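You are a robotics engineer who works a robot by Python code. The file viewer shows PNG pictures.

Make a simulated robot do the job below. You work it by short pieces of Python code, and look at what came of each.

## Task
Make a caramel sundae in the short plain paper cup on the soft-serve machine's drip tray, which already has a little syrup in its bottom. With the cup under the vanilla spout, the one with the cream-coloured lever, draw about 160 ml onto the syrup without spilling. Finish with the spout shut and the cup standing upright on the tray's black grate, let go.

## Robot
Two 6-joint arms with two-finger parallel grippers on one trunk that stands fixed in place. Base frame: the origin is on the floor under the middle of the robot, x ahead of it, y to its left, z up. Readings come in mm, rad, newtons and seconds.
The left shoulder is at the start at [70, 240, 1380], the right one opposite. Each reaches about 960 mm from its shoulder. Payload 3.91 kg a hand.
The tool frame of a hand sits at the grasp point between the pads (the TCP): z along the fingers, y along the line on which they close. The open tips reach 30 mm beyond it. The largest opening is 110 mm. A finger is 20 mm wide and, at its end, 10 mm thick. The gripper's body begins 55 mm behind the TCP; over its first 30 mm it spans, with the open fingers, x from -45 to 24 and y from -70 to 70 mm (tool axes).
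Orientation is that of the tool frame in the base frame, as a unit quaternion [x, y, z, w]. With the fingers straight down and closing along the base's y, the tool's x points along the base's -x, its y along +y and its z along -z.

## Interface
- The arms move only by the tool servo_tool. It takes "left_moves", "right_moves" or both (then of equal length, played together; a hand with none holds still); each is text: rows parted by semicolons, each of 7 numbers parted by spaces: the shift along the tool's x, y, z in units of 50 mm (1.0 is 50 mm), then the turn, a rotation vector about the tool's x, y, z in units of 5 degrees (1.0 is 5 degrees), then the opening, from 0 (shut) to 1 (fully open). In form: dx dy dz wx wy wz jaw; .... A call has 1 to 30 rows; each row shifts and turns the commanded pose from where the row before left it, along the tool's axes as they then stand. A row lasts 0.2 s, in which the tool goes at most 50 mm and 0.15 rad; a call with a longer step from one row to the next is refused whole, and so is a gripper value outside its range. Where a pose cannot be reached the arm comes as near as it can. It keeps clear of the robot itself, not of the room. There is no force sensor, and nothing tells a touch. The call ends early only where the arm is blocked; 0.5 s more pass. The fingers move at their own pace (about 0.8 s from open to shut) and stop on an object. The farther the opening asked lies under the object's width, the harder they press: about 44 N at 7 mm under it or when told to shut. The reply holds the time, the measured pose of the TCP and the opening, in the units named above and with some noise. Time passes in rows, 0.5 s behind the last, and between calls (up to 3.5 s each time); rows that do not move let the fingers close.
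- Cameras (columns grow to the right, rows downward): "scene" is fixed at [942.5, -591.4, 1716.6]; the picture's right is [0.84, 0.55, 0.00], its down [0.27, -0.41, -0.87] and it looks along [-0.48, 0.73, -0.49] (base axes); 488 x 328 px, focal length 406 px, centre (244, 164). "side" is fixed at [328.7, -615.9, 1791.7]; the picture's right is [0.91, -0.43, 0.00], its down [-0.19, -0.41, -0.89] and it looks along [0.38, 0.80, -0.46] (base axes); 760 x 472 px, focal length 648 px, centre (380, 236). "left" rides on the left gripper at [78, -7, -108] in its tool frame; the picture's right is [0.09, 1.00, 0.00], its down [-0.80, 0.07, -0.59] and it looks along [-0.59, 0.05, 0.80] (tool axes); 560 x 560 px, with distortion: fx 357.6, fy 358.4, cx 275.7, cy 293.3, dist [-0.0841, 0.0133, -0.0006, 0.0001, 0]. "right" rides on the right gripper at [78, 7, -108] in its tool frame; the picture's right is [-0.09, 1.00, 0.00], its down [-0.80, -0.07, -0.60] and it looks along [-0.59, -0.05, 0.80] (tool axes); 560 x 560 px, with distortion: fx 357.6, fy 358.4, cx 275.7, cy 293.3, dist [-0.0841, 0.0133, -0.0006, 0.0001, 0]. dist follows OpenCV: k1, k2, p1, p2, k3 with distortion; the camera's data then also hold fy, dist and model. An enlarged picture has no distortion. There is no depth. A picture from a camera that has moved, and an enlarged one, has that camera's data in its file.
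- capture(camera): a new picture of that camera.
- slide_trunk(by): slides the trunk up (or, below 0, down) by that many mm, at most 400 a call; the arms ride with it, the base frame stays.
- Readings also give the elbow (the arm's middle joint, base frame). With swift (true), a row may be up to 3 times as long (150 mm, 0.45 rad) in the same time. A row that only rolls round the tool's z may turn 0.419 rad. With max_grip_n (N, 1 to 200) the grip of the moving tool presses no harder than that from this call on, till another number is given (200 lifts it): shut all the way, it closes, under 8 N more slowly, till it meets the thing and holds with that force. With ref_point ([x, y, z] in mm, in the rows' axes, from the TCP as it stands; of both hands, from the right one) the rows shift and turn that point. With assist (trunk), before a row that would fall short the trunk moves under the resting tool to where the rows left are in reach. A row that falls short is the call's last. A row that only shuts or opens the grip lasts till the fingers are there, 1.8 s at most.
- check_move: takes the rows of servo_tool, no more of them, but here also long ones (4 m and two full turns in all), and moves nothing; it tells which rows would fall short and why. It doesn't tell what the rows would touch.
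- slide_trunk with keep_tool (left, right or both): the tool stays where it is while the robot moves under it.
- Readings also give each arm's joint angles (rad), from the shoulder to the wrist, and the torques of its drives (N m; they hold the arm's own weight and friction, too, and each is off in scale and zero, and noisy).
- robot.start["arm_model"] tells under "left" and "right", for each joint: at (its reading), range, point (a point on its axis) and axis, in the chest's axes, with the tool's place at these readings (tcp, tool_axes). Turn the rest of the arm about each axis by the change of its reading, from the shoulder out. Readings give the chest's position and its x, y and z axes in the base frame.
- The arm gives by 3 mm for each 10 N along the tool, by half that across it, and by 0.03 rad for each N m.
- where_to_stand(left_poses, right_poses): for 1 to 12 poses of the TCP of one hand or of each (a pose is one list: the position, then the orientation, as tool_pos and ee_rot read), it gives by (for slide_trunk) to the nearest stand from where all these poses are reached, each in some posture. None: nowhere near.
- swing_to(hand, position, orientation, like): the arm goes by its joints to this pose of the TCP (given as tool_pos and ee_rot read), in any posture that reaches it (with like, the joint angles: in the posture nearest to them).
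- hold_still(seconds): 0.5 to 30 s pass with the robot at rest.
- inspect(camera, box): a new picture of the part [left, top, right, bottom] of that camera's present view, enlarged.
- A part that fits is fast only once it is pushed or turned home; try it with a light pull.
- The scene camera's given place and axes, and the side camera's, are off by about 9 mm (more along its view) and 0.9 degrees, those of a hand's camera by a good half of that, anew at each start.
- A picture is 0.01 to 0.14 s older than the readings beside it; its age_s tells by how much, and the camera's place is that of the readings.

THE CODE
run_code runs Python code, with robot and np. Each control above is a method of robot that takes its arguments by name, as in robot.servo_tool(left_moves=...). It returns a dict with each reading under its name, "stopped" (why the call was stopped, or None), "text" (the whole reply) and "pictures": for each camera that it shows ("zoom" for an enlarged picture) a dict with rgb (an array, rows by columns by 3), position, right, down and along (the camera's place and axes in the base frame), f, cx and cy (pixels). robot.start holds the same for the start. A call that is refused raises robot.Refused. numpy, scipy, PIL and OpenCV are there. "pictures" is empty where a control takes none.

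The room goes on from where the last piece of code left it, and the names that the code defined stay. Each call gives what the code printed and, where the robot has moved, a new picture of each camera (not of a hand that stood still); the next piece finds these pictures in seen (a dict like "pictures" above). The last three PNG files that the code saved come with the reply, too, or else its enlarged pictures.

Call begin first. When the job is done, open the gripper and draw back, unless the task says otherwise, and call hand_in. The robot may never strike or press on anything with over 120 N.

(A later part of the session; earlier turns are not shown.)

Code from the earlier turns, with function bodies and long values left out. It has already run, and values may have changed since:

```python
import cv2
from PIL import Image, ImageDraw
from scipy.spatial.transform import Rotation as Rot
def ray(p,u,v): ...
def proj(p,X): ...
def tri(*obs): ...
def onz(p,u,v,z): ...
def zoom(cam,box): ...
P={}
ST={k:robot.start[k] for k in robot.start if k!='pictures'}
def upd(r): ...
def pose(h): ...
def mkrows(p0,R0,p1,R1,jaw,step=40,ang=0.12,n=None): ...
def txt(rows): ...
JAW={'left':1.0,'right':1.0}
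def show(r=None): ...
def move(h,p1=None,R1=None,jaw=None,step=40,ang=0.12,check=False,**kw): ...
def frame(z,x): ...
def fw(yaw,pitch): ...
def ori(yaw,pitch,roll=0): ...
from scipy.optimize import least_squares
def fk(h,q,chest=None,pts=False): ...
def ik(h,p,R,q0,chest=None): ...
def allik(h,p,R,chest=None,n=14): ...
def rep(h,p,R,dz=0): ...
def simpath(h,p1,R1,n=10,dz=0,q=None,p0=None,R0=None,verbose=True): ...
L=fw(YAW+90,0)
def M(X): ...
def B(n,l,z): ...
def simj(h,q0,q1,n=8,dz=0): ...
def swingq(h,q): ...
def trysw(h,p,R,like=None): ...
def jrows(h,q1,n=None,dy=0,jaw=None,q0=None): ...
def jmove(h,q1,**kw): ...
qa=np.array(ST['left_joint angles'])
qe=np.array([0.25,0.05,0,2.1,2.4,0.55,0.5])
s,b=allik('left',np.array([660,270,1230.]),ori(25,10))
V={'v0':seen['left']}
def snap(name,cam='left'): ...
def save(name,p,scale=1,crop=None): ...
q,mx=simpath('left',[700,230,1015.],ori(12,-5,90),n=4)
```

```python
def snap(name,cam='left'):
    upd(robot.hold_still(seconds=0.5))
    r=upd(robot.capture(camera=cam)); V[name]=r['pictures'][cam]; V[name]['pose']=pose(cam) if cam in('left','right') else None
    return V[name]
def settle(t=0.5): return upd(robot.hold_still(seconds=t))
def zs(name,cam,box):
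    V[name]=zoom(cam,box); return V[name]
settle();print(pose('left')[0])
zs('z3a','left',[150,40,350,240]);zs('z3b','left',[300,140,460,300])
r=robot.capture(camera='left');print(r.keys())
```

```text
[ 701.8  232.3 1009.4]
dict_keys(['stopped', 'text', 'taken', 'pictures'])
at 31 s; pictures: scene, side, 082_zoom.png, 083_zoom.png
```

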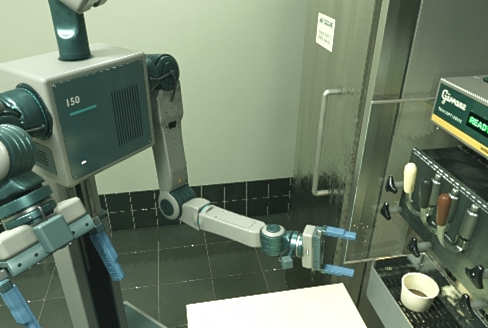

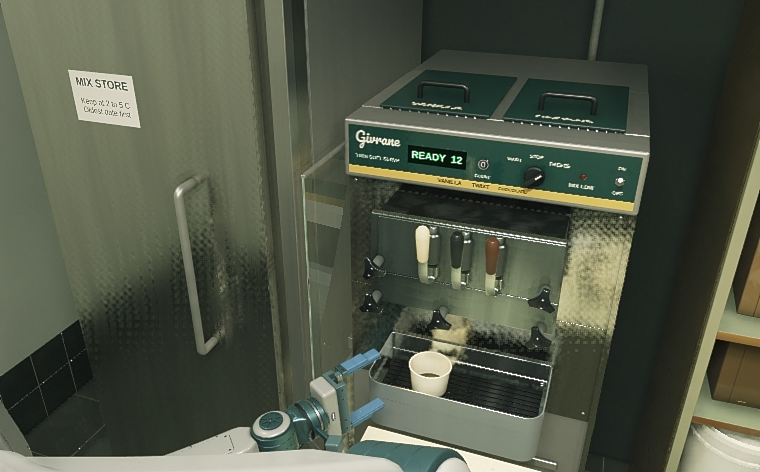

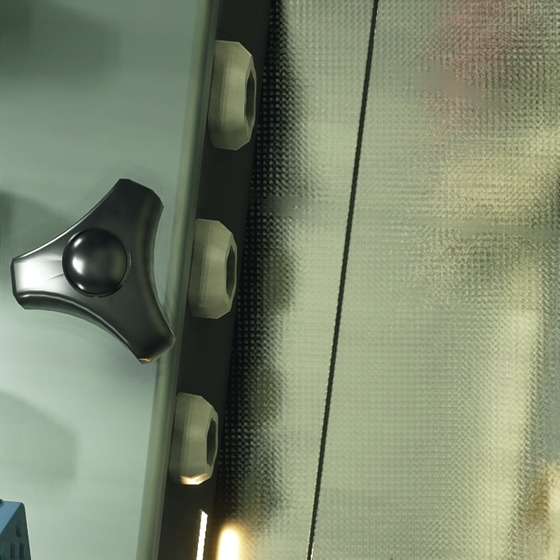

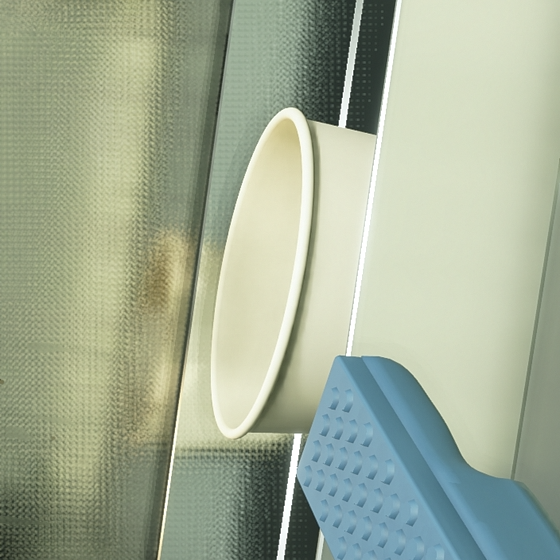

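```python
def go(h,p,R=None,**kw):
    if R is None: R=pose(h)[1]
    q,mx=simpath(h,p,R,n=4,verbose=False)
    if mx>1: print('model says unreachable',mx,q); return False
    move(h,p,R,**kw); settle(); pp,RR=pose(h)
    print('settled',pp,'err',pp-np.array(p),np.degrees((RR*R.inv()).as_rotvec()),'q',np.array(ST[h+'_joint angles']),'elb',ST[h+'_elbow']); return True
def box_around(p,X,s=160):
    u,v=proj(p,X)[0];H,W=p['rgb'].shape[:2]
    u=np.clip(u,s/2,W-s/2);v=np.clip(v,s/2,H-s/2)
    return [int(u-s/2),int(v-s/2),int(u+s/2),int(v+s/2)]
if go('left',[830,170,1010.],ori(35,-3,90)):
    p=snap('v4')
    zs('z4a','left',box_around(p,[905,300,1030],240));zs('z4b','left',box_around(p,[890,330,900],180))
```

```text
left at [ 770.1  197.  1010.1] err [-59.9  27.    0.1] angerr [  0.561  -0.835 -10.624] open 110.0
settled [ 769.8  197.2 1010.4] err [-60.2  27.2   0.4] [  0.561  -0.835 -10.624] q [ 0.374 -0.216  0.     1.208  1.255  0.504  0.091] elb [234.2, 153.1, 1012.3]
at 33 s; pictures: scene, left, side, 090_zoom.png, 091_zoom.png
```

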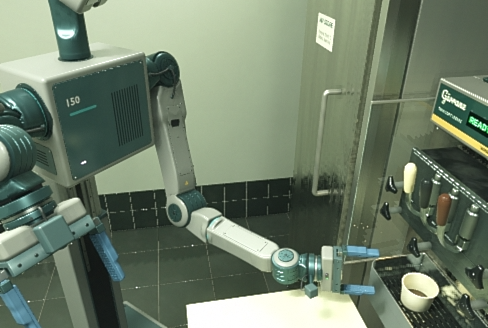

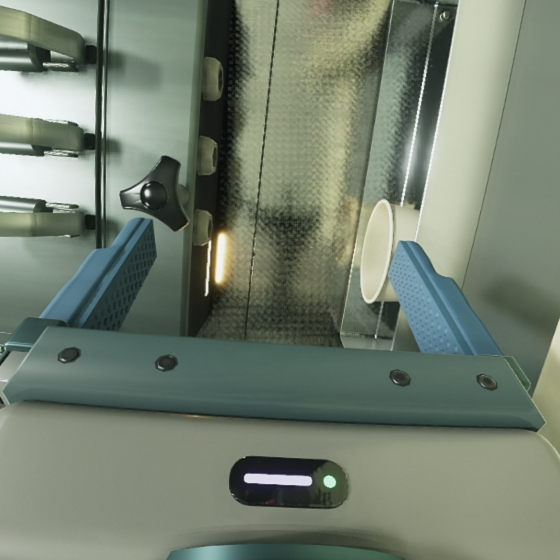

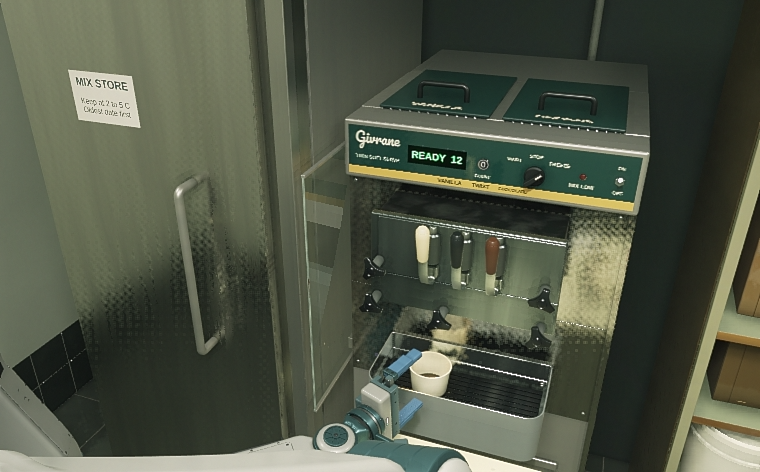

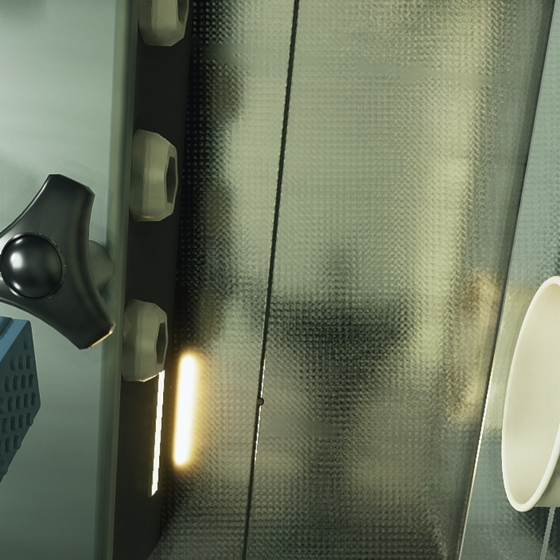

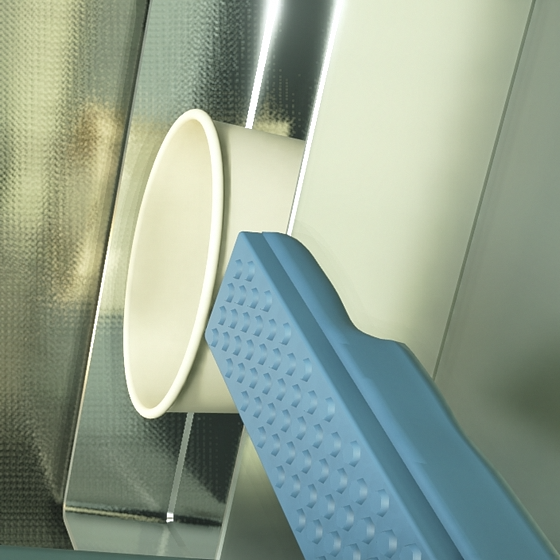

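```python
def move(h,p1=None,R1=None,jaw=None,step=40,ang=0.12,check=False,**kw):
    p0,R0=pose(h)
    if p1 is None:p1=p0
    if R1 is None:R1=R0
    if jaw is None: jaw=JAW[h]
    rows=mkrows(p0,R0,p1,R1,jaw,step,ang)
    if check:
        r=robot.check_move(**{h+'_moves':txt(rows[:30])}); print(r['text']); return r
    JAW[h]=jaw
    for i in range(0,len(rows),30):
        r=upd(robot.servo_tool(**{h+'_moves':txt(rows[i:i+30])},**kw))
        if r['stopped']: print('STOPPED',r['stopped']); break
        if 'short' in r['text']: print([l for l in r['text'].split('\n') if 'short' in l]); break
    return r
move('left',[830,170,1010.],ori(35,-3,90),check=True)
if go('left',[690,320,1005.],ori(-8,-3,90)):
    p=snap('v5')
    zs('z5a','left',box_around(p,[925,300,1030],200));zs('z5b','left',box_around(p,[890,330,900],170))
```

```text
left hand would fall short: row 1, 2 (row 1: the arm would meet the robot's body; short by 33.0 mm and 0.087 rad; another posture of the arm reaches the last pose; with assist the robot looks for a place from which the rows are in reach)
['left hand out of reach, approached as far as the arm can: row 4 (row 4: joint 4 at its end (1 is at the shoulder); short by 10.0 mm and 0.052 rad)']
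settled [ 709.6  288.5 1002.7] err [ 19.6 -31.5  -2.3] [-0.086 -0.666  9.49 ] q [ 0.168  0.098  0.     1.496  2.599  0.031 -0.93 ] elb [157.6, 280.1, 976.3]
at 36 s; pictures: scene, left, side, 098_zoom.png, 099_zoom.png
```

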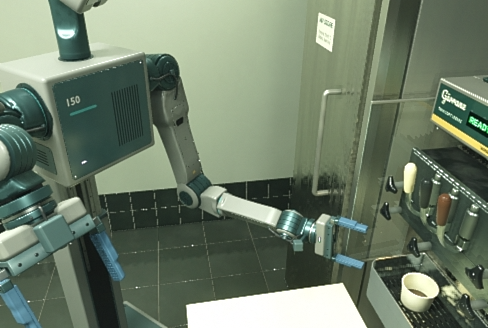

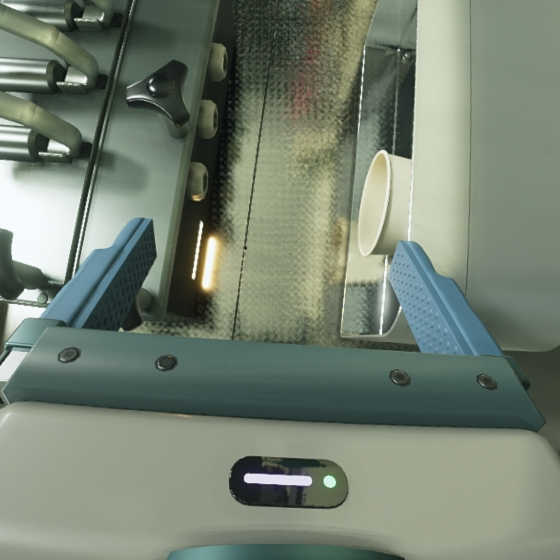

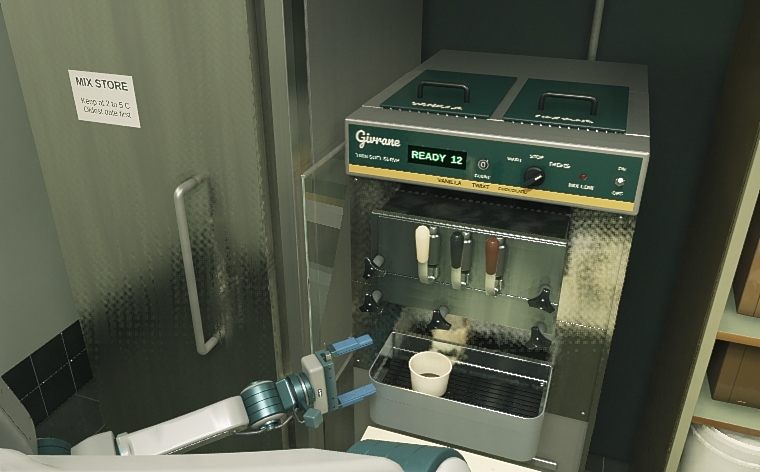

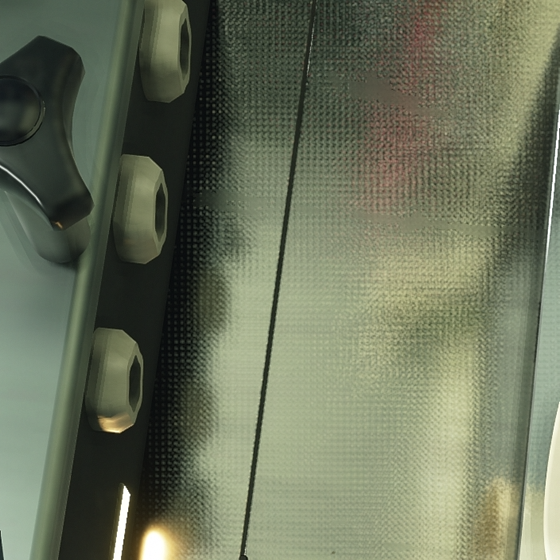

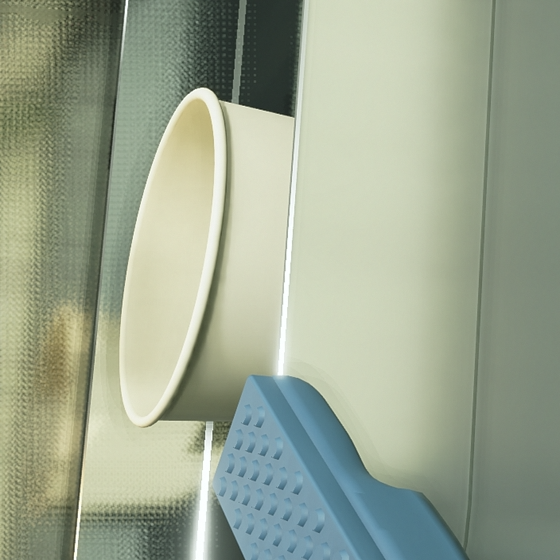

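```python
for nme,obs in dict(van=[('z3a',212,440),('z4a',161,343),('z5a',134,384)],twist=[('z3a',231,269),('z4a',171,177),('z5a',160,211)],choc=[('z3a',249,95),('z5a',184,48)],
   knob=[('z3a',94,262),('z4a',30,266),('z5a',12,110),('v2',405,133),('v1',372,264)]).items():
    X,e=tri(*[(V[a],u,v) for a,u,v in obs]);P[nme]=X;print(nme,X,M(X),e)
TH=np.linspace(0,2*np.pi,721)
def circ(c,r): return np.array(c)+r*np.stack([np.cos(TH),np.sin(TH),0*TH],1)
def fitcirc(obs,x0,fix=None):
    def f(x):
        x=np.array(x)
        if fix:
            for k,v in fix.items(): x[k]=v
        res=[]
        for p,pts in obs:
            uv=proj(p,circ(x[:3],x[3])); d=np.linalg.norm(x[:3]-p['position'])
            a=uv[:-1];b=uv[1:]
            for q in np.array(pts,float):
                t=np.clip(((q-a)*(b-a)).sum(1)/((b-a)**2).sum(1),0,1)
                dd=np.linalg.norm(a+(b-a)*t[:,None]-q,axis=1).min()
                sg=1 if cv2.pointPolygonTest(uv.astype(np.float32),(float(q[0]),float(q[1])),False)<0 else -1
                res.append(sg*dd*d/p['f'])
        return np.array(res)
    s=least_squares(f,x0,diff_step=1e-4);x=s.x
    if fix:
        for k,v in fix.items(): x[k]=v
    return x,s.fun
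obs=[(V['z3b'],[(290,112),(233,433),(307,190),(291,310),(215,350),(234,220),(262,140),(262,395)]),
     (V['z4b'],[(196,114),(148,413),(218,200),(203,310),(127,320),(143,205),(168,138),(178,378)]),
     (V['z5b'],[(203,93),(143,422),(222,170),(201,300),(123,340),(144,205),(175,122),(170,387)])]
x,res=fitcirc(obs,[890,330,900,45]);print(x,M(x[:3]),res)
```

```text
van [ 893.752  323.805 1073.618] [ 867.845 -387.926 1073.618] [0.612 0.889 0.492]
twist [ 935.473  281.733 1073.274] [ 868.631 -447.172 1073.274] [0.348 0.874 0.557]
choc [ 978.13   240.365 1073.054] [ 870.579 -506.562 1073.054] [0.37 0.37]
knob [ 852.411  244.936 1091.882] [ 783.32  -415.942 1091.882] [0.856 1.159 2.173 1.752 0.533]
[652.67  125.522 956.546 205.547] [ 556.687 -363.089  956.546] [ 1.063  0.437  2.688  2.781 -1.076 -1.023 -0.196  1.787 -2.027 -0.069  1.513  2.487 -3.274 -4.203 -3.664  1.719  2.426 -1.544  4.915  3.697 -3.663
 -2.333  0.001  1.001]
at 36 s; pictures: none, as the robot has not moved
```

```python
X,e=tri((V['z3b'],262,272),(V['z4b'],172,263),(V['z5b'],173,257),(V['v2'],286,277));print(X,e)
obs2=obs+[(V['v2'],[(286,255),(245,274),(327,280),(286,301)])]
x,res=fitcirc(obs2,list(X)+[45]);print(x,M(x[:3]),res)
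x,res=fitcirc(obs,list(X)+[45]);print(x,M(x[:3]),res)
CUP0=x.copy()
def overlay(p,curves,name,scale=1,cols=None):
    im=Image.fromarray(np.array(p['rgb'],np.uint8));im=im.resize((im.width*scale,im.height*scale),Image.BICUBIC);d=ImageDraw.Draw(im)
    for i,c in enumerate(curves):
        uv=(proj(p,c)+0.5)*scale-0.5;col=(cols or ['red','blue','magenta','cyan','orange','lime'])[i%len(cols or range(6))]
        if len(uv)==1: d.ellipse([uv[0,0]-3,uv[0,1]-3,uv[0,0]+3,uv[0,1]+3],outline=col)
        else: d.line([tuple(a) for a in uv],fill=col,width=1)
    im.save(name+'.png')
drop=np.array([P['van'],[P['van'][0],P['van'][1],x[2]]])
overlay(V['v2'],[circ(x[:3],x[3]),drop],'o1',2)
overlay(V['z4b'],[circ(x[:3],x[3]),drop],'o2')
```

```text
[889.77  323.573 929.442] [0.22  1.206 1.238 0.28 ]
[889.28  324.594 930.986  42.628] [ 865.177 -384.252  930.986] [-0.377  0.243  0.301  0.441 -0.071  0.039 -0.158 -0.19  -0.33   0.409 -0.883 -1.106  1.218  1.383  1.052 -1.879  0.14   0.836  1.934  1.11  -0.615
 -1.027 -1.68   0.467 -0.018 -1.401  1.158 -0.465]
[890.116 325.66  930.671  42.901] [ 866.518 -384.067  930.671] [-0.038 -0.29   0.31   0.361 -0.123  0.068 -0.05  -0.37  -0.442  0.326 -0.881 -1.101  1.174  1.337  0.988 -1.887  0.715  0.074  1.983  0.988 -0.69
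 -0.963 -1.461  0.175]
at 36 s; pictures: o1.png, o2.png
```

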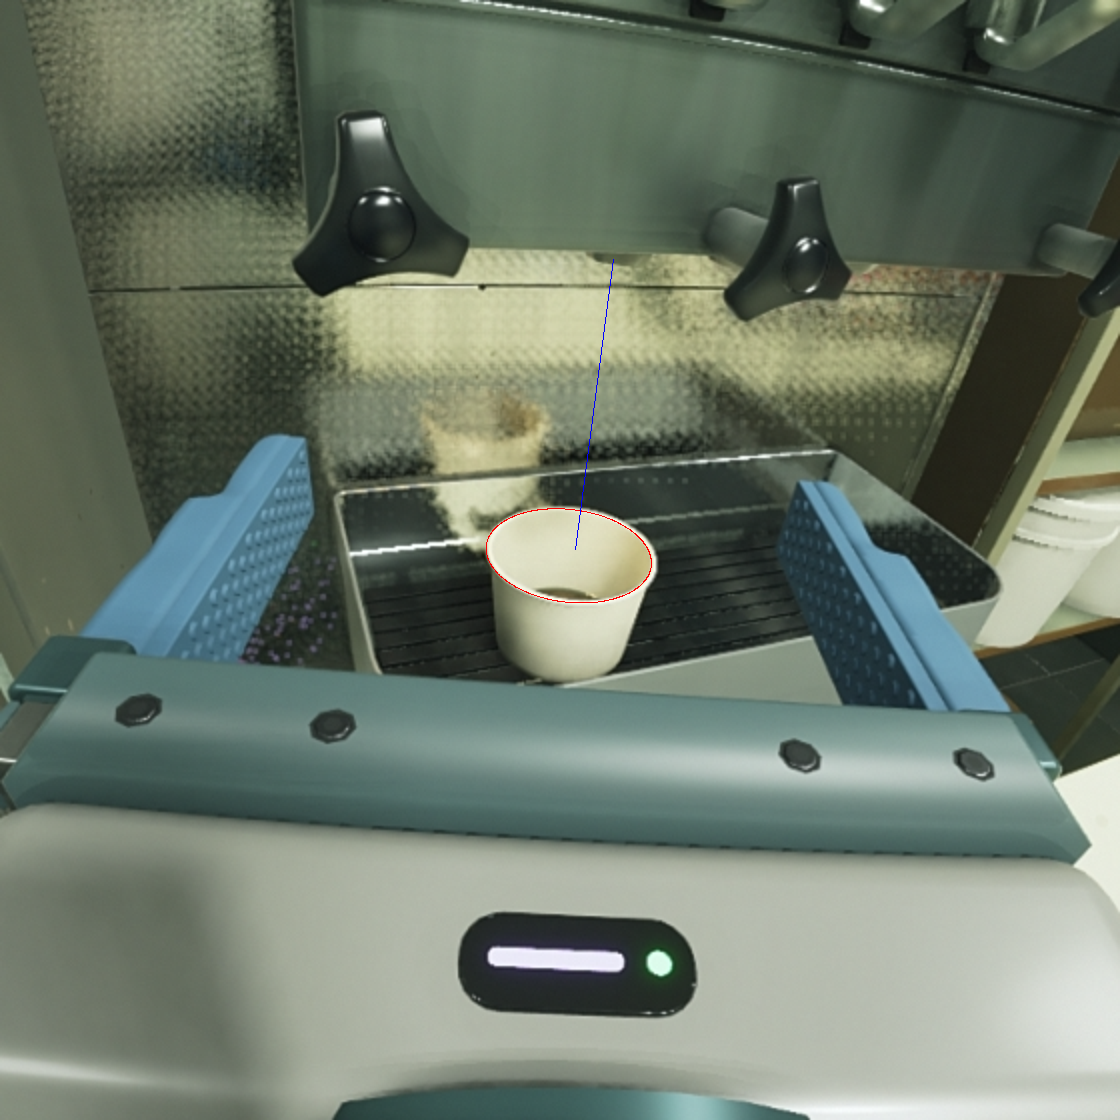

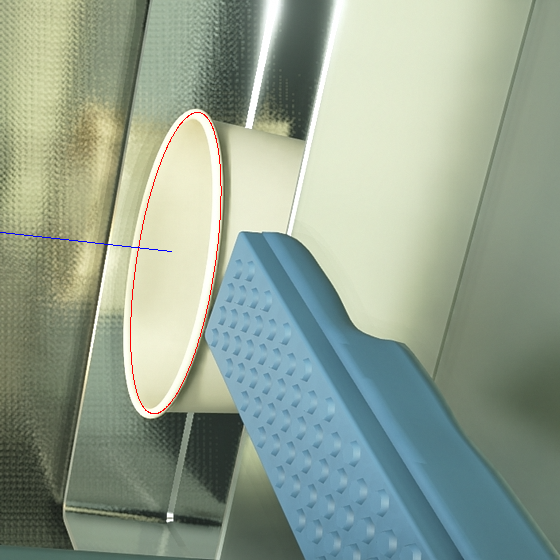

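```python
qa=np.array(ST['left_joint angles'])
s,b=allik('left',np.array([690,290,1240.]),ori(10,5,40));print(s)
q1=[x for x in s if x[4]>1 and x[1]<1]
print(q1)
qm=np.array([0.25,-0.02,0,1.85,2.5,0.45,-0.5])
simj('left',qa,qm,4)
if q1: simj('left',qm,q1[0],4)
print(robot.check_move(left_moves=txt(jrows('left',qm)))['text'])
```

```text
[array([ 0.39 ,  0.066,  0.   ,  2.002, -0.179, -0.928,  2.627])]
[]
0 tcp [ 707.  289. 1005.] elb [157. 279. 978.] wr [518. 284. 992.] max n 735.0 min z 932.0 min x 570.0
1 tcp [ 711.  283. 1050.] elb [166. 267. 979.] wr [ 523.  268. 1032.] max n 732.0 min z 970.0 min x 579.0
2 tcp [ 710.  280. 1094.] elb [174. 255. 981.] wr [ 523.  254. 1072.] max n 733.0 min z 1009.0 min x 583.0
3 tcp [ 704.  280. 1137.] elb [182. 243. 983.] wr [ 519.  242. 1111.] max n 732.0 min z 1048.0 min x 582.0
4 tcp [ 693.  281. 1178.] elb [190. 231. 985.] wr [ 511.  232. 1150.] max n 729.0 min z 1087.0 min x 575.0
every row is in reach
at 36 s; pictures: scene, side
```

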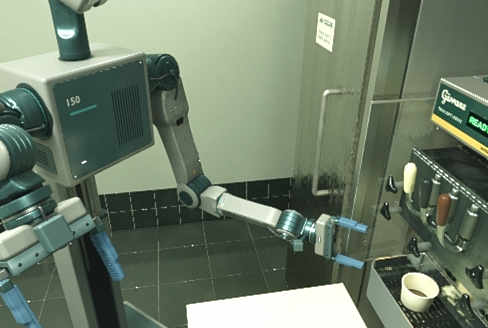

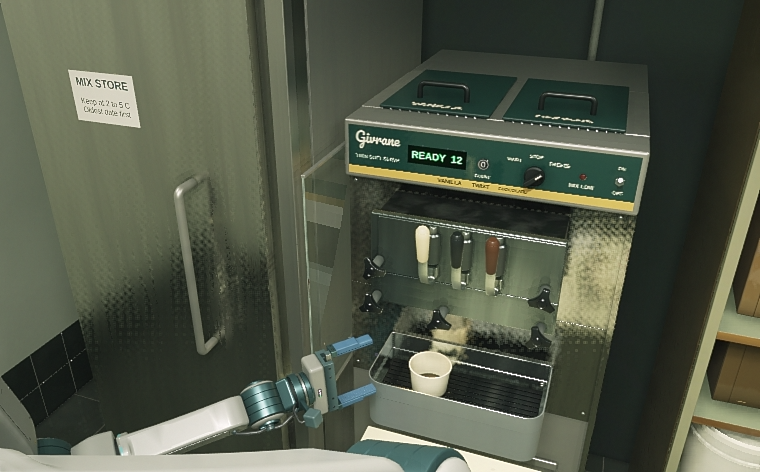

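```python
jmove('left',qm);settle()
if go('left',[680,295,1235.],ori(22,-5,-90)):
    p=snap('v6')
    zs('z6a','left',box_around(p,[835,265,1240],220))
```

```text
q [ 0.25  -0.026  0.     1.847  2.48   0.447 -0.485] tcp [695.5, 279.9, 1174.0] elb [191.4, 229.0, 983.7] chest [2.7, -1.2, 1376.5]
settled [ 679.1  296.6 1238.4] err [-0.9  1.6  3.4] [-0.147  0.241  0.1  ] q [ 0.332 -0.047  0.     1.979  2.527  0.73   1.974] elb [221.3, 220.6, 995.5]
at 45 s; pictures: scene, left, side, 109_zoom.png
```

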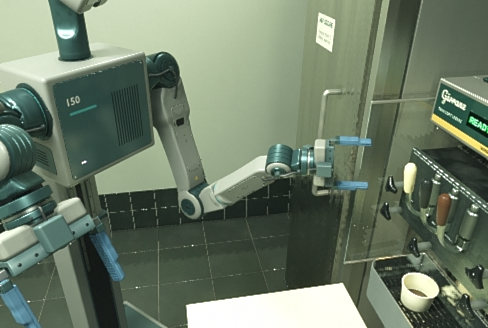

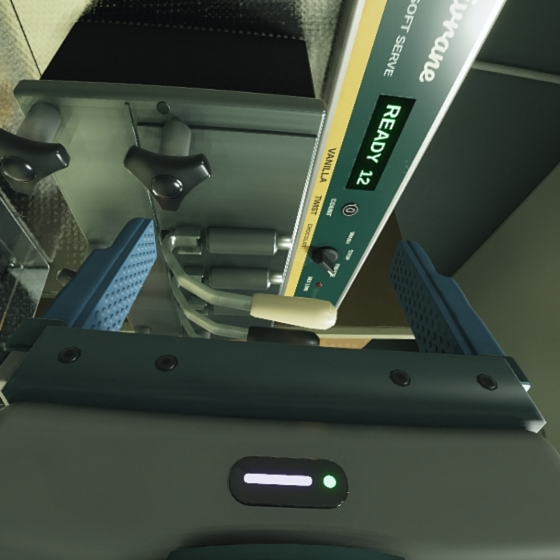

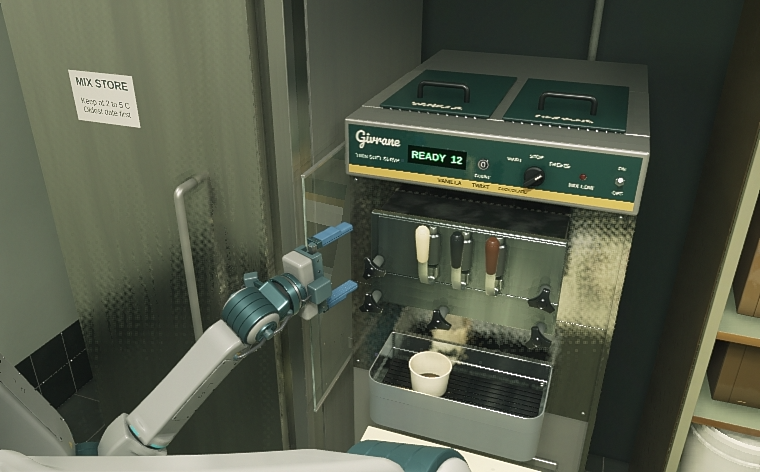

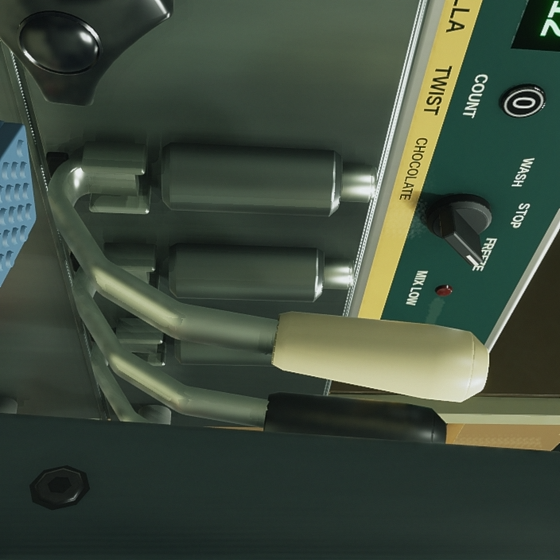

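```python
zs('z6b','left',[145,205,235,295])
if go('left',[735,240,1245.],ori(25,-8,0)):
    p=snap('v7')
    zs('z7a','left',box_around(p,[850,280,1185],110))
    zs('z7b','left',box_around(p,[815,245,1280],190))
```

```text
settled [ 736.6  239.6 1242.5] err [ 1.6 -0.4 -2.5] [ 0.033 -0.217 -0.185] q [ 0.442 -0.215  0.     1.758  2.171  0.595  0.583] elb [260.6, 153.6, 1025.3]
at 49 s; pictures: scene, left, side, 111_zoom.png, 116_zoom.png, 117_zoom.png
```

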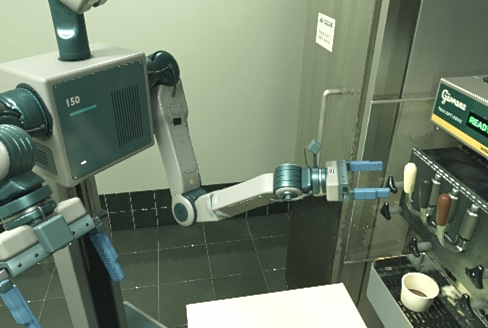

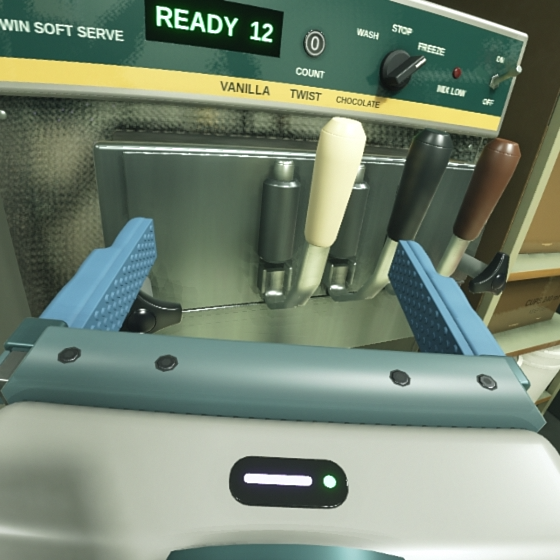

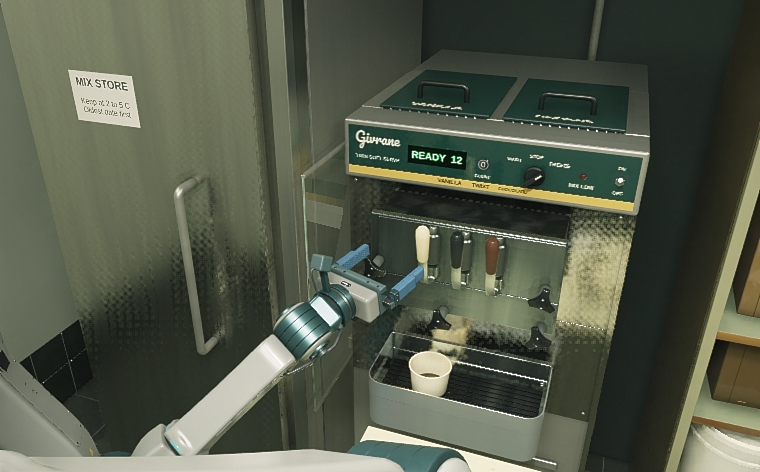

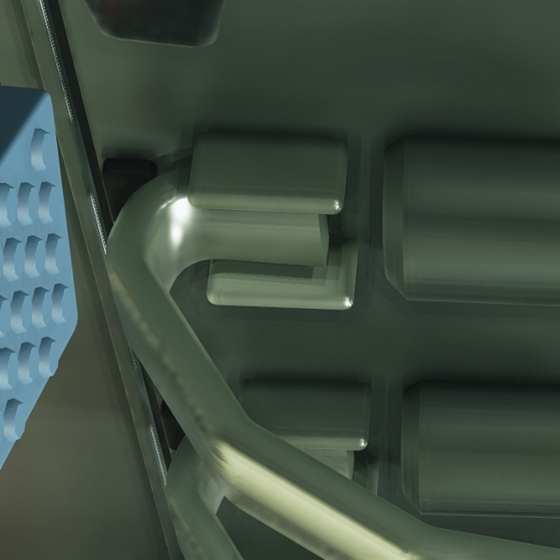

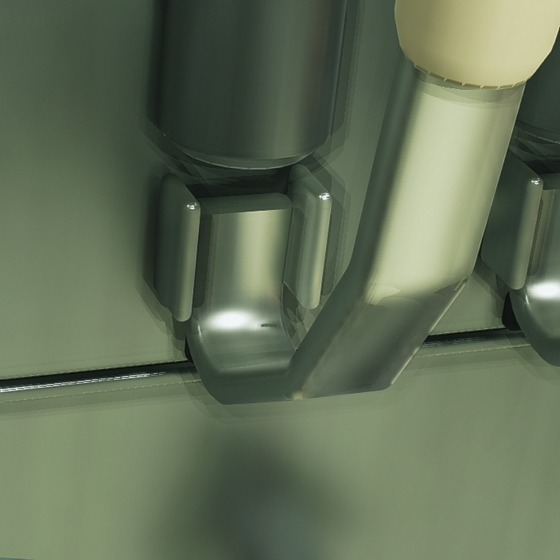

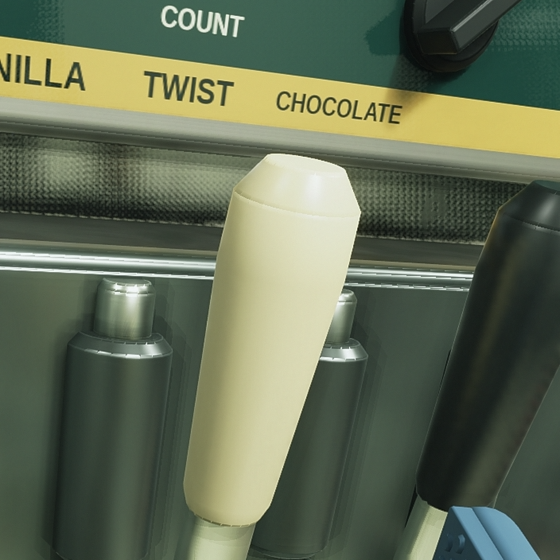

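```python
for nme,o in dict(cLT=[('z6b',338,208),('z7a',190,206)],cRT=[('z6b',346,303),('z7a',325,197)],cLB=[('z6b',190,203),('z7a',181,318)],cRB=[('z6b',210,298),('z7a',312,306)],
   htop=[('z6a',486,367),('z7b',306,161),('v0',451,221)],hbot=[('z6a',277,342),('z7b',226,503),('v1',409,87)],hsh=[('z6a',471,366),('z7b',297,201)],
   ttop=[('v7',437,133),('v0',500,221)],ctop=[('v7',507,141),('v0',539,221)],pist=[('z6a',372,186),('z7b',127,285),('v1',364,21)],knobUL=[('v6',167,187),('v1',232,165)]).items():
    X,e=tri(*[(V[a],u,v) for a,u,v in o]);P[nme]=X;print(nme,X,M(X),e)
def onl(p,u,v,l):
    o,d=ray(p,u,v);return o+d*(l-o@L)/(d@L)
l0=M(P['hbot'])[1]
for uv in [(178,325),(95,272),(62,205),(75,178),(135,182),(57,157)]: print(uv,M(onl(V['z6a'],*uv,l0)))
d=np.linalg.norm(P['hsh']-V['z7b']['position']);print('dia top',128*d/V['z7b']['f'],'dia bot',86*np.linalg.norm(P['hbot']-V['z7b']['position'])/V['z7b']['f'])
```

```text
cLT [ 850.157  296.402 1193.494] [ 817.45  -377.355 1193.494] [0.575 0.575]
cRT [ 866.194  281.198 1192.994] [ 818.424 -399.432 1192.994] [0.6 0.6]
cLB [ 850.433  296.395 1174.272] [ 817.643 -377.552 1174.272] [0.347 0.347]
cRB [ 866.333  281.231 1174.022] [ 818.548 -399.505 1174.022] [0.57 0.57]
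htop [ 812.872  244.021 1302.572] [ 754.242 -389.135 1302.572] [1.284 1.575 1.563]
hbot [ 819.506  249.255 1236.324] [ 762.65  -389.977 1236.324] [1.735 1.174 2.827]
hsh [ 811.7    243.599 1297.172] [ 753.106 -388.624 1297.172] [1.722 1.722]
ttop [ 863.982  201.442 1300.376] [ 761.431 -455.267 1300.376] [0.17 0.17]
ctop [ 908.981  158.382 1300.164] [ 763.888 -517.501 1300.164] [0.618 0.618]
pist [ 862.605  293.962 1269.685] [ 824.709 -387.758 1269.685] [2.08  0.959 2.85 ]
knobUL [ 755.1    333.289 1184.519] [ 774.696 -284.789 1184.519] [1.543 1.543]
(178, 325) [ 767.652 -389.977 1207.199]
(95, 272) [ 786.661 -389.977 1180.14 ]
(62, 205) [ 813.068 -389.977 1166.919]
(75, 178) [ 824.792 -389.977 1169.892]
(135, 182) [ 824.045 -389.977 1189.963]
(57, 157) [ 833.751 -389.977 1162.911]
dia top 24.464986905783356 dia bot 18.188619804051502
at 49 s; pictures: none, as the robot has not moved
```

```python
YAW=45.3;N=fw(YAW,0);L=fw(YAW+90,0)
for k in('van','htop','hbot','cLT','cRT','cLB'): print(k,M(P[k]))
print(M(CUP0[:3]))
if go('left',[725,255,1070.],ori(27,15)):
    p=snap('v8')
    zs('z8','left',box_around(p,CUP0[:3]-[0,0,25],130))
    if go('left',[800,265,990.],ori(33,42)):
        p=snap('v9')
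        zs('z9','left',box_around(p,CUP0[:3]-[0,0,20],190))
```

```text
van [ 858.821 -407.515 1073.618]
htop [ 745.22  -406.146 1302.572]
hbot [ 753.606 -407.179 1236.324]
cLT [ 808.679 -395.804 1193.494]
cRT [ 809.151 -417.897 1192.994]
cLB [ 808.867 -396.004 1174.272]
[ 857.581 -403.627  930.671]
settled [ 723.8  255.9 1070.3] err [-1.2  0.9  0.3] [-0.025  0.029 -0.195] q [ 0.326 -0.164  0.     1.646  2.335  0.794  0.606] elb [219.0, 172.5, 1000.3]
settled [799.6 264.6 990.2] err [-0.4 -0.4  0.2] [-0.088 -0.024 -0.217] q [ 0.618 -0.089  0.     1.189  2.576  1.115  0.668] elb [320.3, 203.8, 1055.9]
at 54 s; pictures: scene, left, side, 123_zoom.png, 128_zoom.png
```

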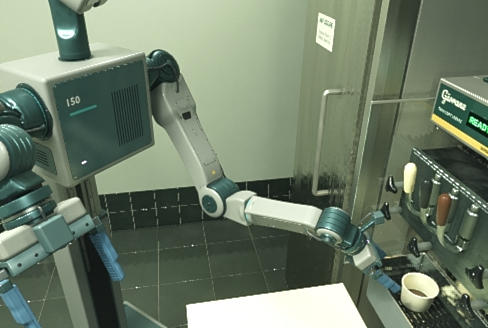

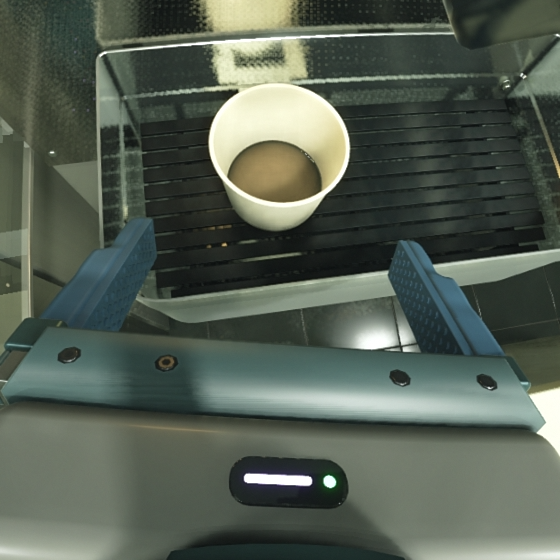

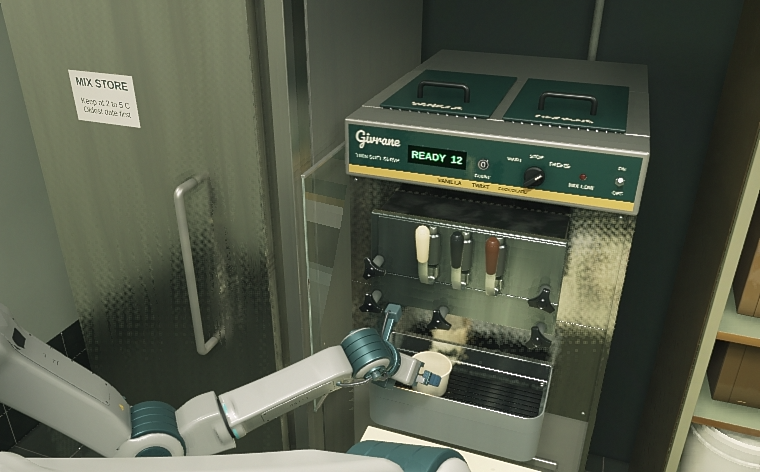

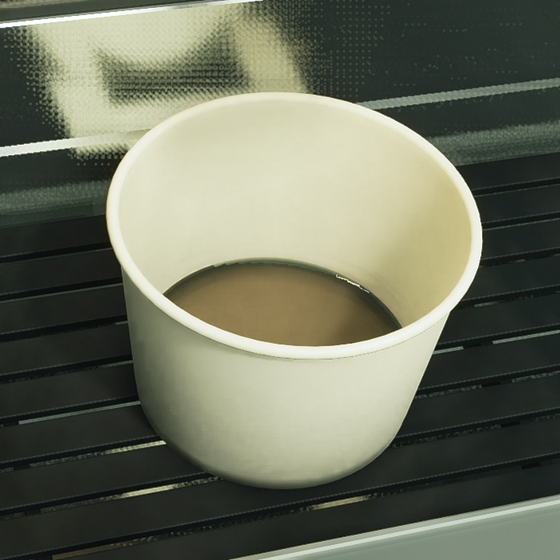

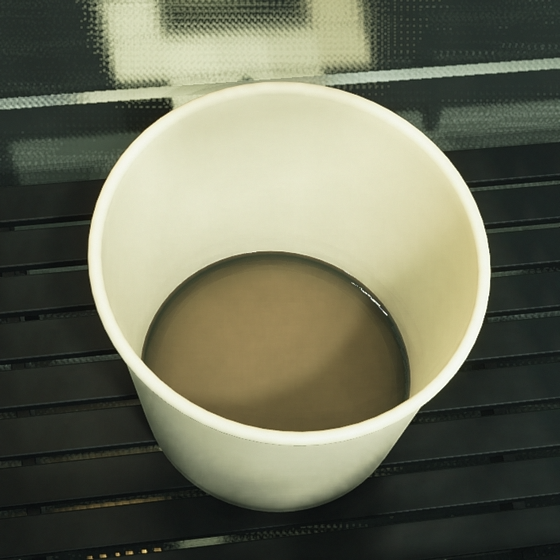

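```python
from scipy import ndimage as ndi
def edgepts(p,c,r,ang,sign,w=7):
    g=ndi.gaussian_filter(np.array(p['rgb'],float).mean(2),0.8);out=[]
    for a in np.radians(ang):
        e=np.array([np.cos(a),np.sin(a),0]);t=np.array([-np.sin(a),np.cos(a),0])
        uv=proj(p,[c+r*e,c+r*e+t,c+(r+1)*e]);tt=uv[1]-uv[0];nn=np.array([tt[1],-tt[0]]);nn/=np.linalg.norm(nn)
        if nn@(uv[2]-uv[0])<0: nn=-nn
        s=np.arange(-w,w+.01,.25);pp=uv[0]+s[:,None]*nn
        val=ndi.map_coordinates(g,[pp[:,1],pp[:,0]],order=1);dv=np.gradient(val)*sign
        out.append(pp[dv.argmax()])
    return np.array(out)
z8,z9=V['z8'],V['z9']
ro,res=fitcirc([(z9,[(280,82),(88,265),(491,275),(300,445),(130,364),(430,400)]),(z8,[(275,92),(106,215),(482,240),(310,359)])],list(CUP0[:3])+[44.5]);print('rim outer',ro,res)
A=np.arange(0,360,10)
ro,res=fitcirc([(z,edgepts(z,ro[:3],ro[3],A,-1,4)) for z in(z8,z9)],ro);print('rim outer',ro,np.std(res))
for z in (z8,z9):
    x,res=fitcirc([(z,edgepts(z,ro[:3],ro[3],A,-1,4))],ro,fix={3:ro[3]});print('  single',x,np.std(res))
ri,res=fitcirc([(z9,[(280,94),(102,265),(477,275),(300,431)]),(z8,[(275,101),(119,215),(470,240),(310,346)])],list(ro[:3])+[41]);print('rim inner',ri,res)
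sy0=list(ro[:2])+[875,35]
so=[(z9,[(275,251),(200,269),(160,307),(142,355),(350,274),(395,325),(410,380)]),(z8,[(262,257),(200,269),(165,292),(330,270),(380,300),(401,325)])]
sy,res=fitcirc(so,sy0);print('syrup',sy,res)
sy2,res=fitcirc(so,sy0,fix={0:ro[0],1:ro[1]});print('syrup',sy2,res)
bo=[(z9,[(285,512),(220,499),(345,495),(180,470),(380,465)]),(z8,[(285,489),(220,478),(170,446),(350,474),(385,449)])]
bt,res=fitcirc(bo,list(ro[:2])+[865,35],fix={0:ro[0],1:ro[1]});print('bottom',bt,res)
for i,z in enumerate((z8,z9)): overlay(z,[circ(a[:3],a[3]) for a in (ro,ri,sy2,bt)],'o%d'%i,2)
```

```text
rim outer [885.695 322.206 932.796  43.01 ] [-0.956 -0.647 -0.117  0.351 -0.71   0.411  1.302  1.211 -0.34  -0.042]
rim outer [884.593 321.783 934.137  42.664] 0.598102295817008
  single [881.709 321.215 937.387  42.664] 0.16753119551364268
  single [885.46  321.827 932.568  42.664] 0.07750621961086462
rim inner [884.372 321.8   934.433  39.704] [-0.896 -0.918  0.152  0.096  0.828  1.232  0.019 -0.273]
syrup [883.958 321.633 887.548  34.198] [-0.336 -0.348 -0.491 -0.442  0.038 -0.045  0.626  0.176  0.831  1.174 -0.398 -0.395 -0.26 ]
syrup [884.593 321.783 886.693  34.306] [-0.437 -0.322 -0.358 -0.225 -0.147 -0.258  0.446  0.267  0.948  1.297 -0.348 -0.393 -0.297]
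bottom [884.593 321.783 875.765  34.379] [ 0.005 -0.381  0.362 -0.745  0.598 -0.06   0.398  0.632 -0.407 -0.363]
at 54 s; pictures: o0.png, o1.png
```

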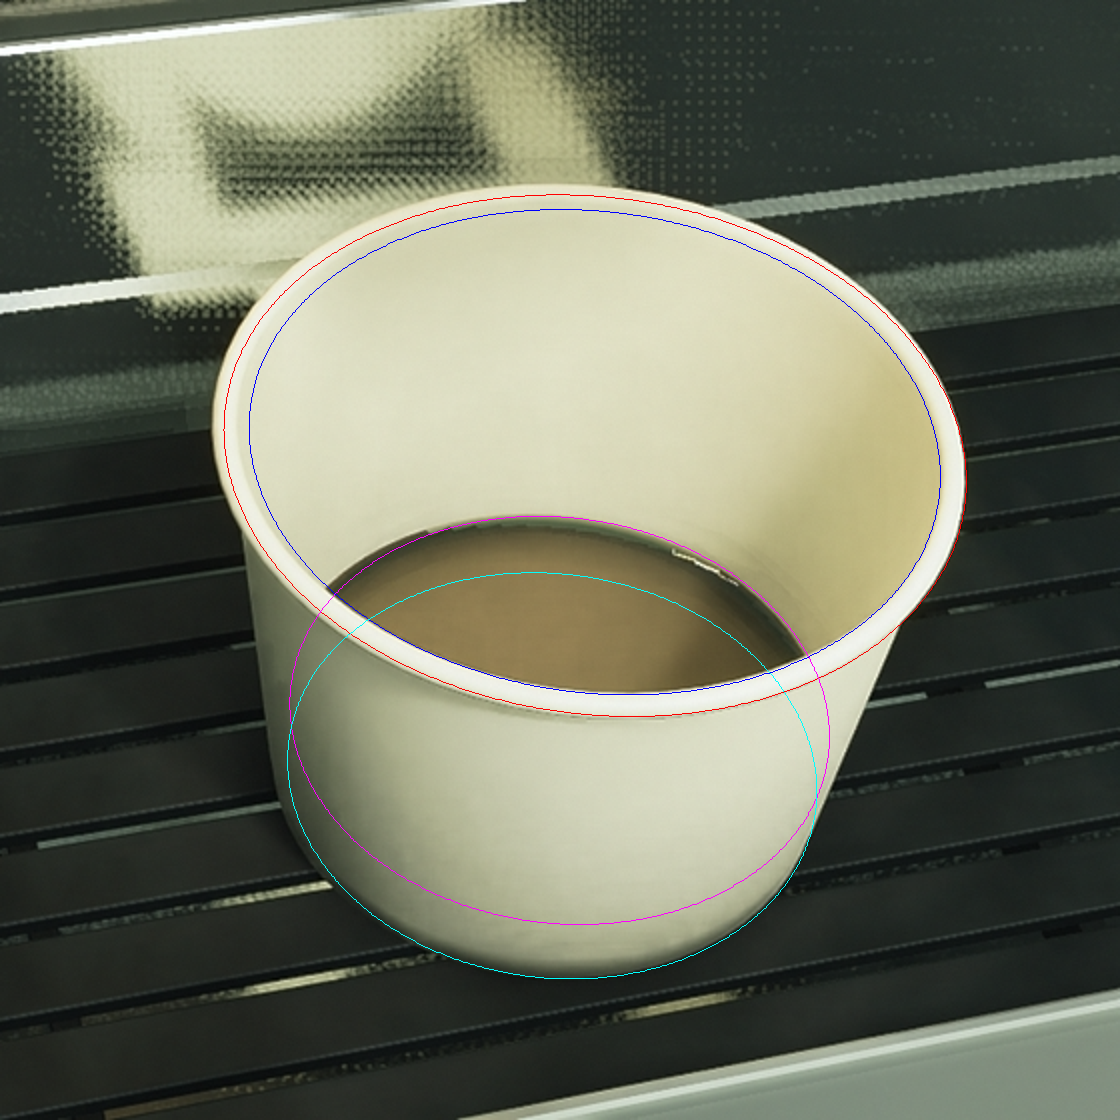

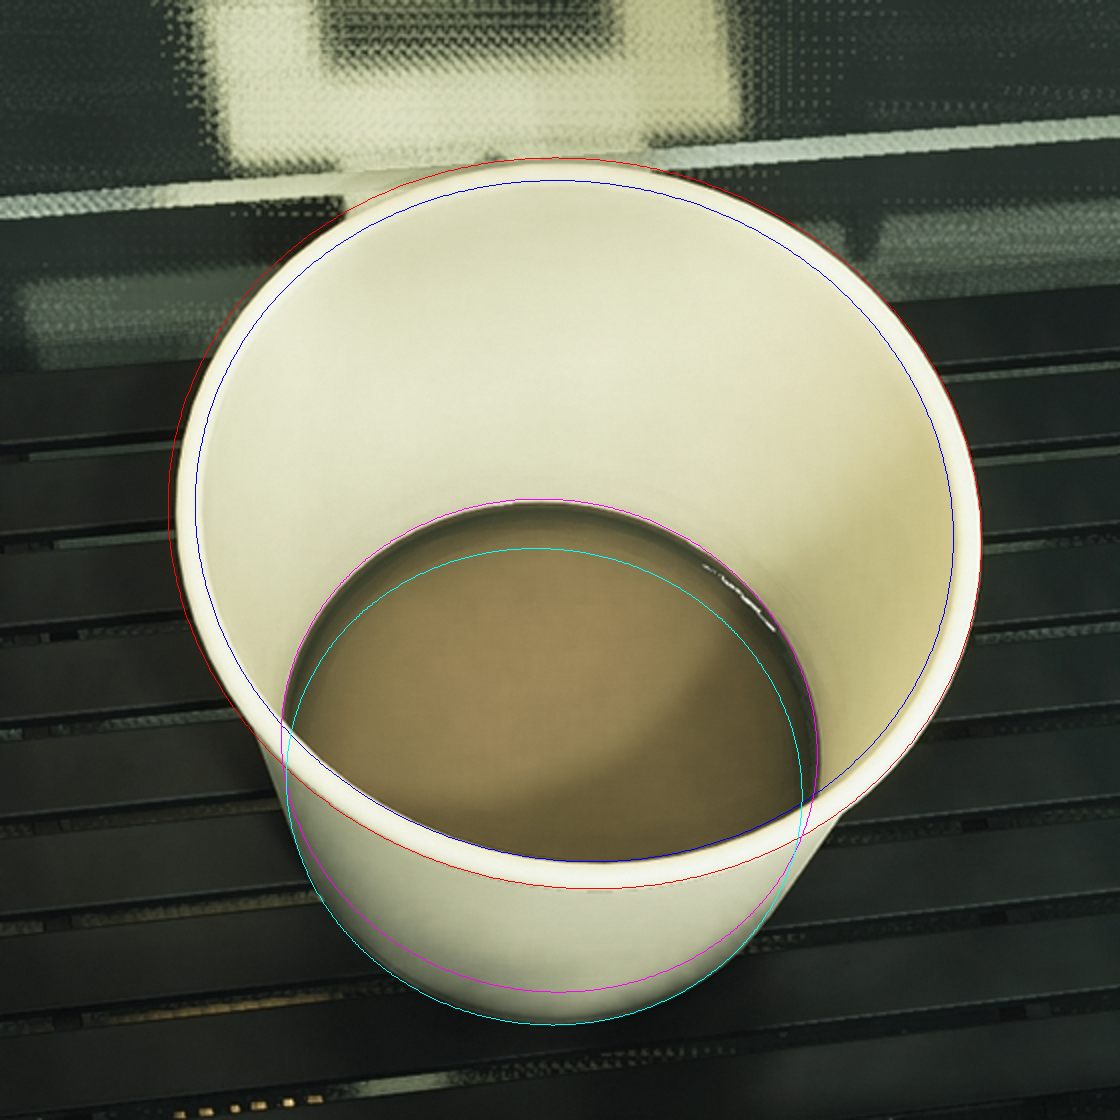

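```python
go('left',[725,255,1070.],ori(27,15))
ax=P['htop']-P['hbot'];ax/=np.linalg.norm(ax)
HC=P['hbot']+ax*(1276-P['hbot'][2])/ax[2]
PV=B(816,M(HC)[1],1184)
RG=frame(fw(21,15),ax); PG=HC-RG.apply([0,0,8])
def lev(phi,p=None,R=None):
    p=PG if p is None else p;R=RG if R is None else R
    Q=Rot.from_rotvec(-L*np.radians(phi));return PV+Q.apply(p-PV),Q*R
print(HC,PG)
for dz in (0,-80):
  q=np.array([0.7,-0.1,0,1.5,2.4,1.0,0.5]);ch=np.array(ST['chest position'])+[0,0,dz]
  q,e=ik('left',PG-RG.apply([0,0,70]),RG,q,ch);print('pre',q,e)
  for phi in (0,10,20,30,40,50):
    p,R=lev(phi);q,e=ik('left',p,R,q,ch);print(dz,phi,p,q,round(e,1))
```

```text
settled [ 727.1  256.1 1070.5] err [2.1 1.1 0.5] [-0.035 -0.045  0.227] q [ 0.332 -0.164  0.     1.634  2.323  0.796  0.62 ] elb [221.1, 173.9, 1002.4]
[ 815.533  246.12  1276.   ] [ 808.319  243.351 1278.071]
pre [ 0.672 -0.244  0.     1.798  2.543  1.179  0.15 ] 2.402758336032413e-12
0 0 [ 808.319  243.351 1278.071] [ 0.754 -0.141  0.     1.576  2.597  1.074  0.26 ] 0.0
0 10 [ 797.624  232.544 1263.712] [ 0.657 -0.181  0.     1.604  2.46   0.864  0.267] 0.0
0 20 [ 788.846  223.674 1246.931] [ 0.573 -0.202  0.     1.596  2.279  0.643  0.349] 0.0
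0 30 [ 782.251  217.009 1228.238] [ 0.508 -0.203  0.     1.552  1.953  0.444  0.603] 0.0
0 40 [ 778.039  212.753 1208.201] [ 0.469 -0.185  0.     1.472  1.314  0.343  1.187] 0.0
0 50 [ 776.339  211.035 1187.428] [ 0.459 -0.153  0.     1.358  0.641  0.426  1.812] 0.0
pre [ 0.833 -0.242  0.     1.793  2.554  1.325  0.095] 2.6734059779287164e-13
-80 0 [ 808.319  243.351 1278.071] [ 0.892 -0.141  0.     1.581  2.622  1.207  0.2  ] 0.0
-80 10 [ 797.624  232.544 1263.712] [ 0.787 -0.185  0.     1.633  2.512  1.002  0.171] 0.0
-80 20 [ 788.846  223.674 1246.931] [ 0.69  -0.212  0.     1.65   2.392  0.778  0.187] 0.0
-80 30 [ 782.251  217.009 1228.238] [ 0.609 -0.218  0.     1.633  2.209  0.551  0.296] 0.0
-80 40 [ 778.039  212.753 1208.201] [ 0.549 -0.202  0.     1.58   1.816  0.359  0.637] 0.0
-80 50 [ 776.339  211.035 1187.428] [ 0.517 -0.169  0.     1.494  1.029  0.302  1.383] 0.0
at 57 s; pictures: scene, left, side
```

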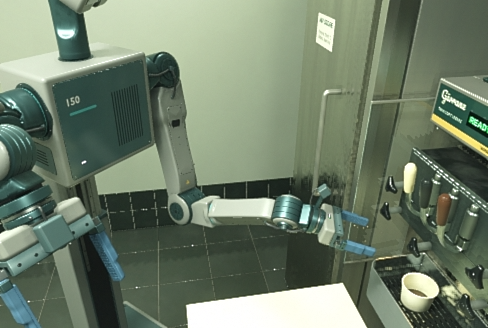

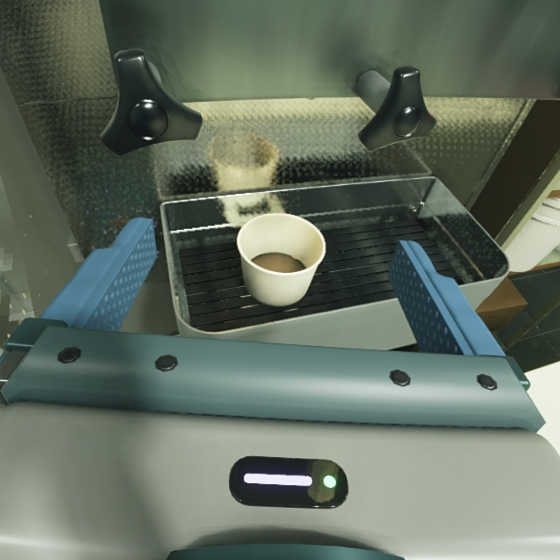

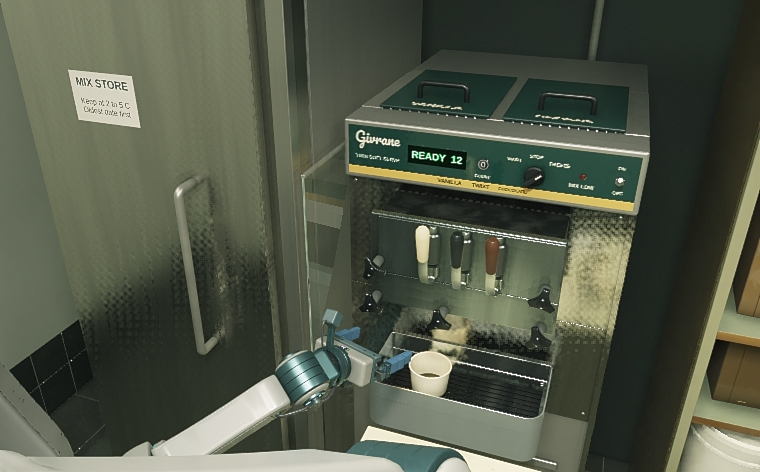

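```python
RG=frame(fw(17,13),ax); PG=HC-RG.apply([0,0,8])
go('left',[725,250,1200.],ori(19,13),jaw=42/110)
if go('left',PG-RG.apply([0,0,60]),RG):
    p=snap('v10'); zs('z10','left',[170,60,390,280])
    p0,R0=pose('left')
    rows=mkrows(p0,R0,PG,RG,0.38)
    for phi in range(0,45,5): rows+=mkrows(*lev(phi),*lev(phi+5),0.38,n=1)
    print(robot.check_move(left_moves=txt(rows))['text'])
```

```text
settled [ 725.1  251.1 1200.6] err [0.1 1.1 0.6] [ 0.201 -0.123 -0.173] q [ 0.45  -0.147  0.     1.85   2.641  0.983  0.246] elb [266.3, 178.0, 1021.2]
settled [ 753.4  226.7 1288.9] err [ 1.229 -0.049 -2.397] [-0.231 -0.148  0.126] q [ 0.646 -0.194  0.     1.812  2.653  1.122  0.115] elb [329.2, 162.0, 1067.3]
every row is in reach
at 61 s; pictures: scene, left, side, 139_zoom.png
```

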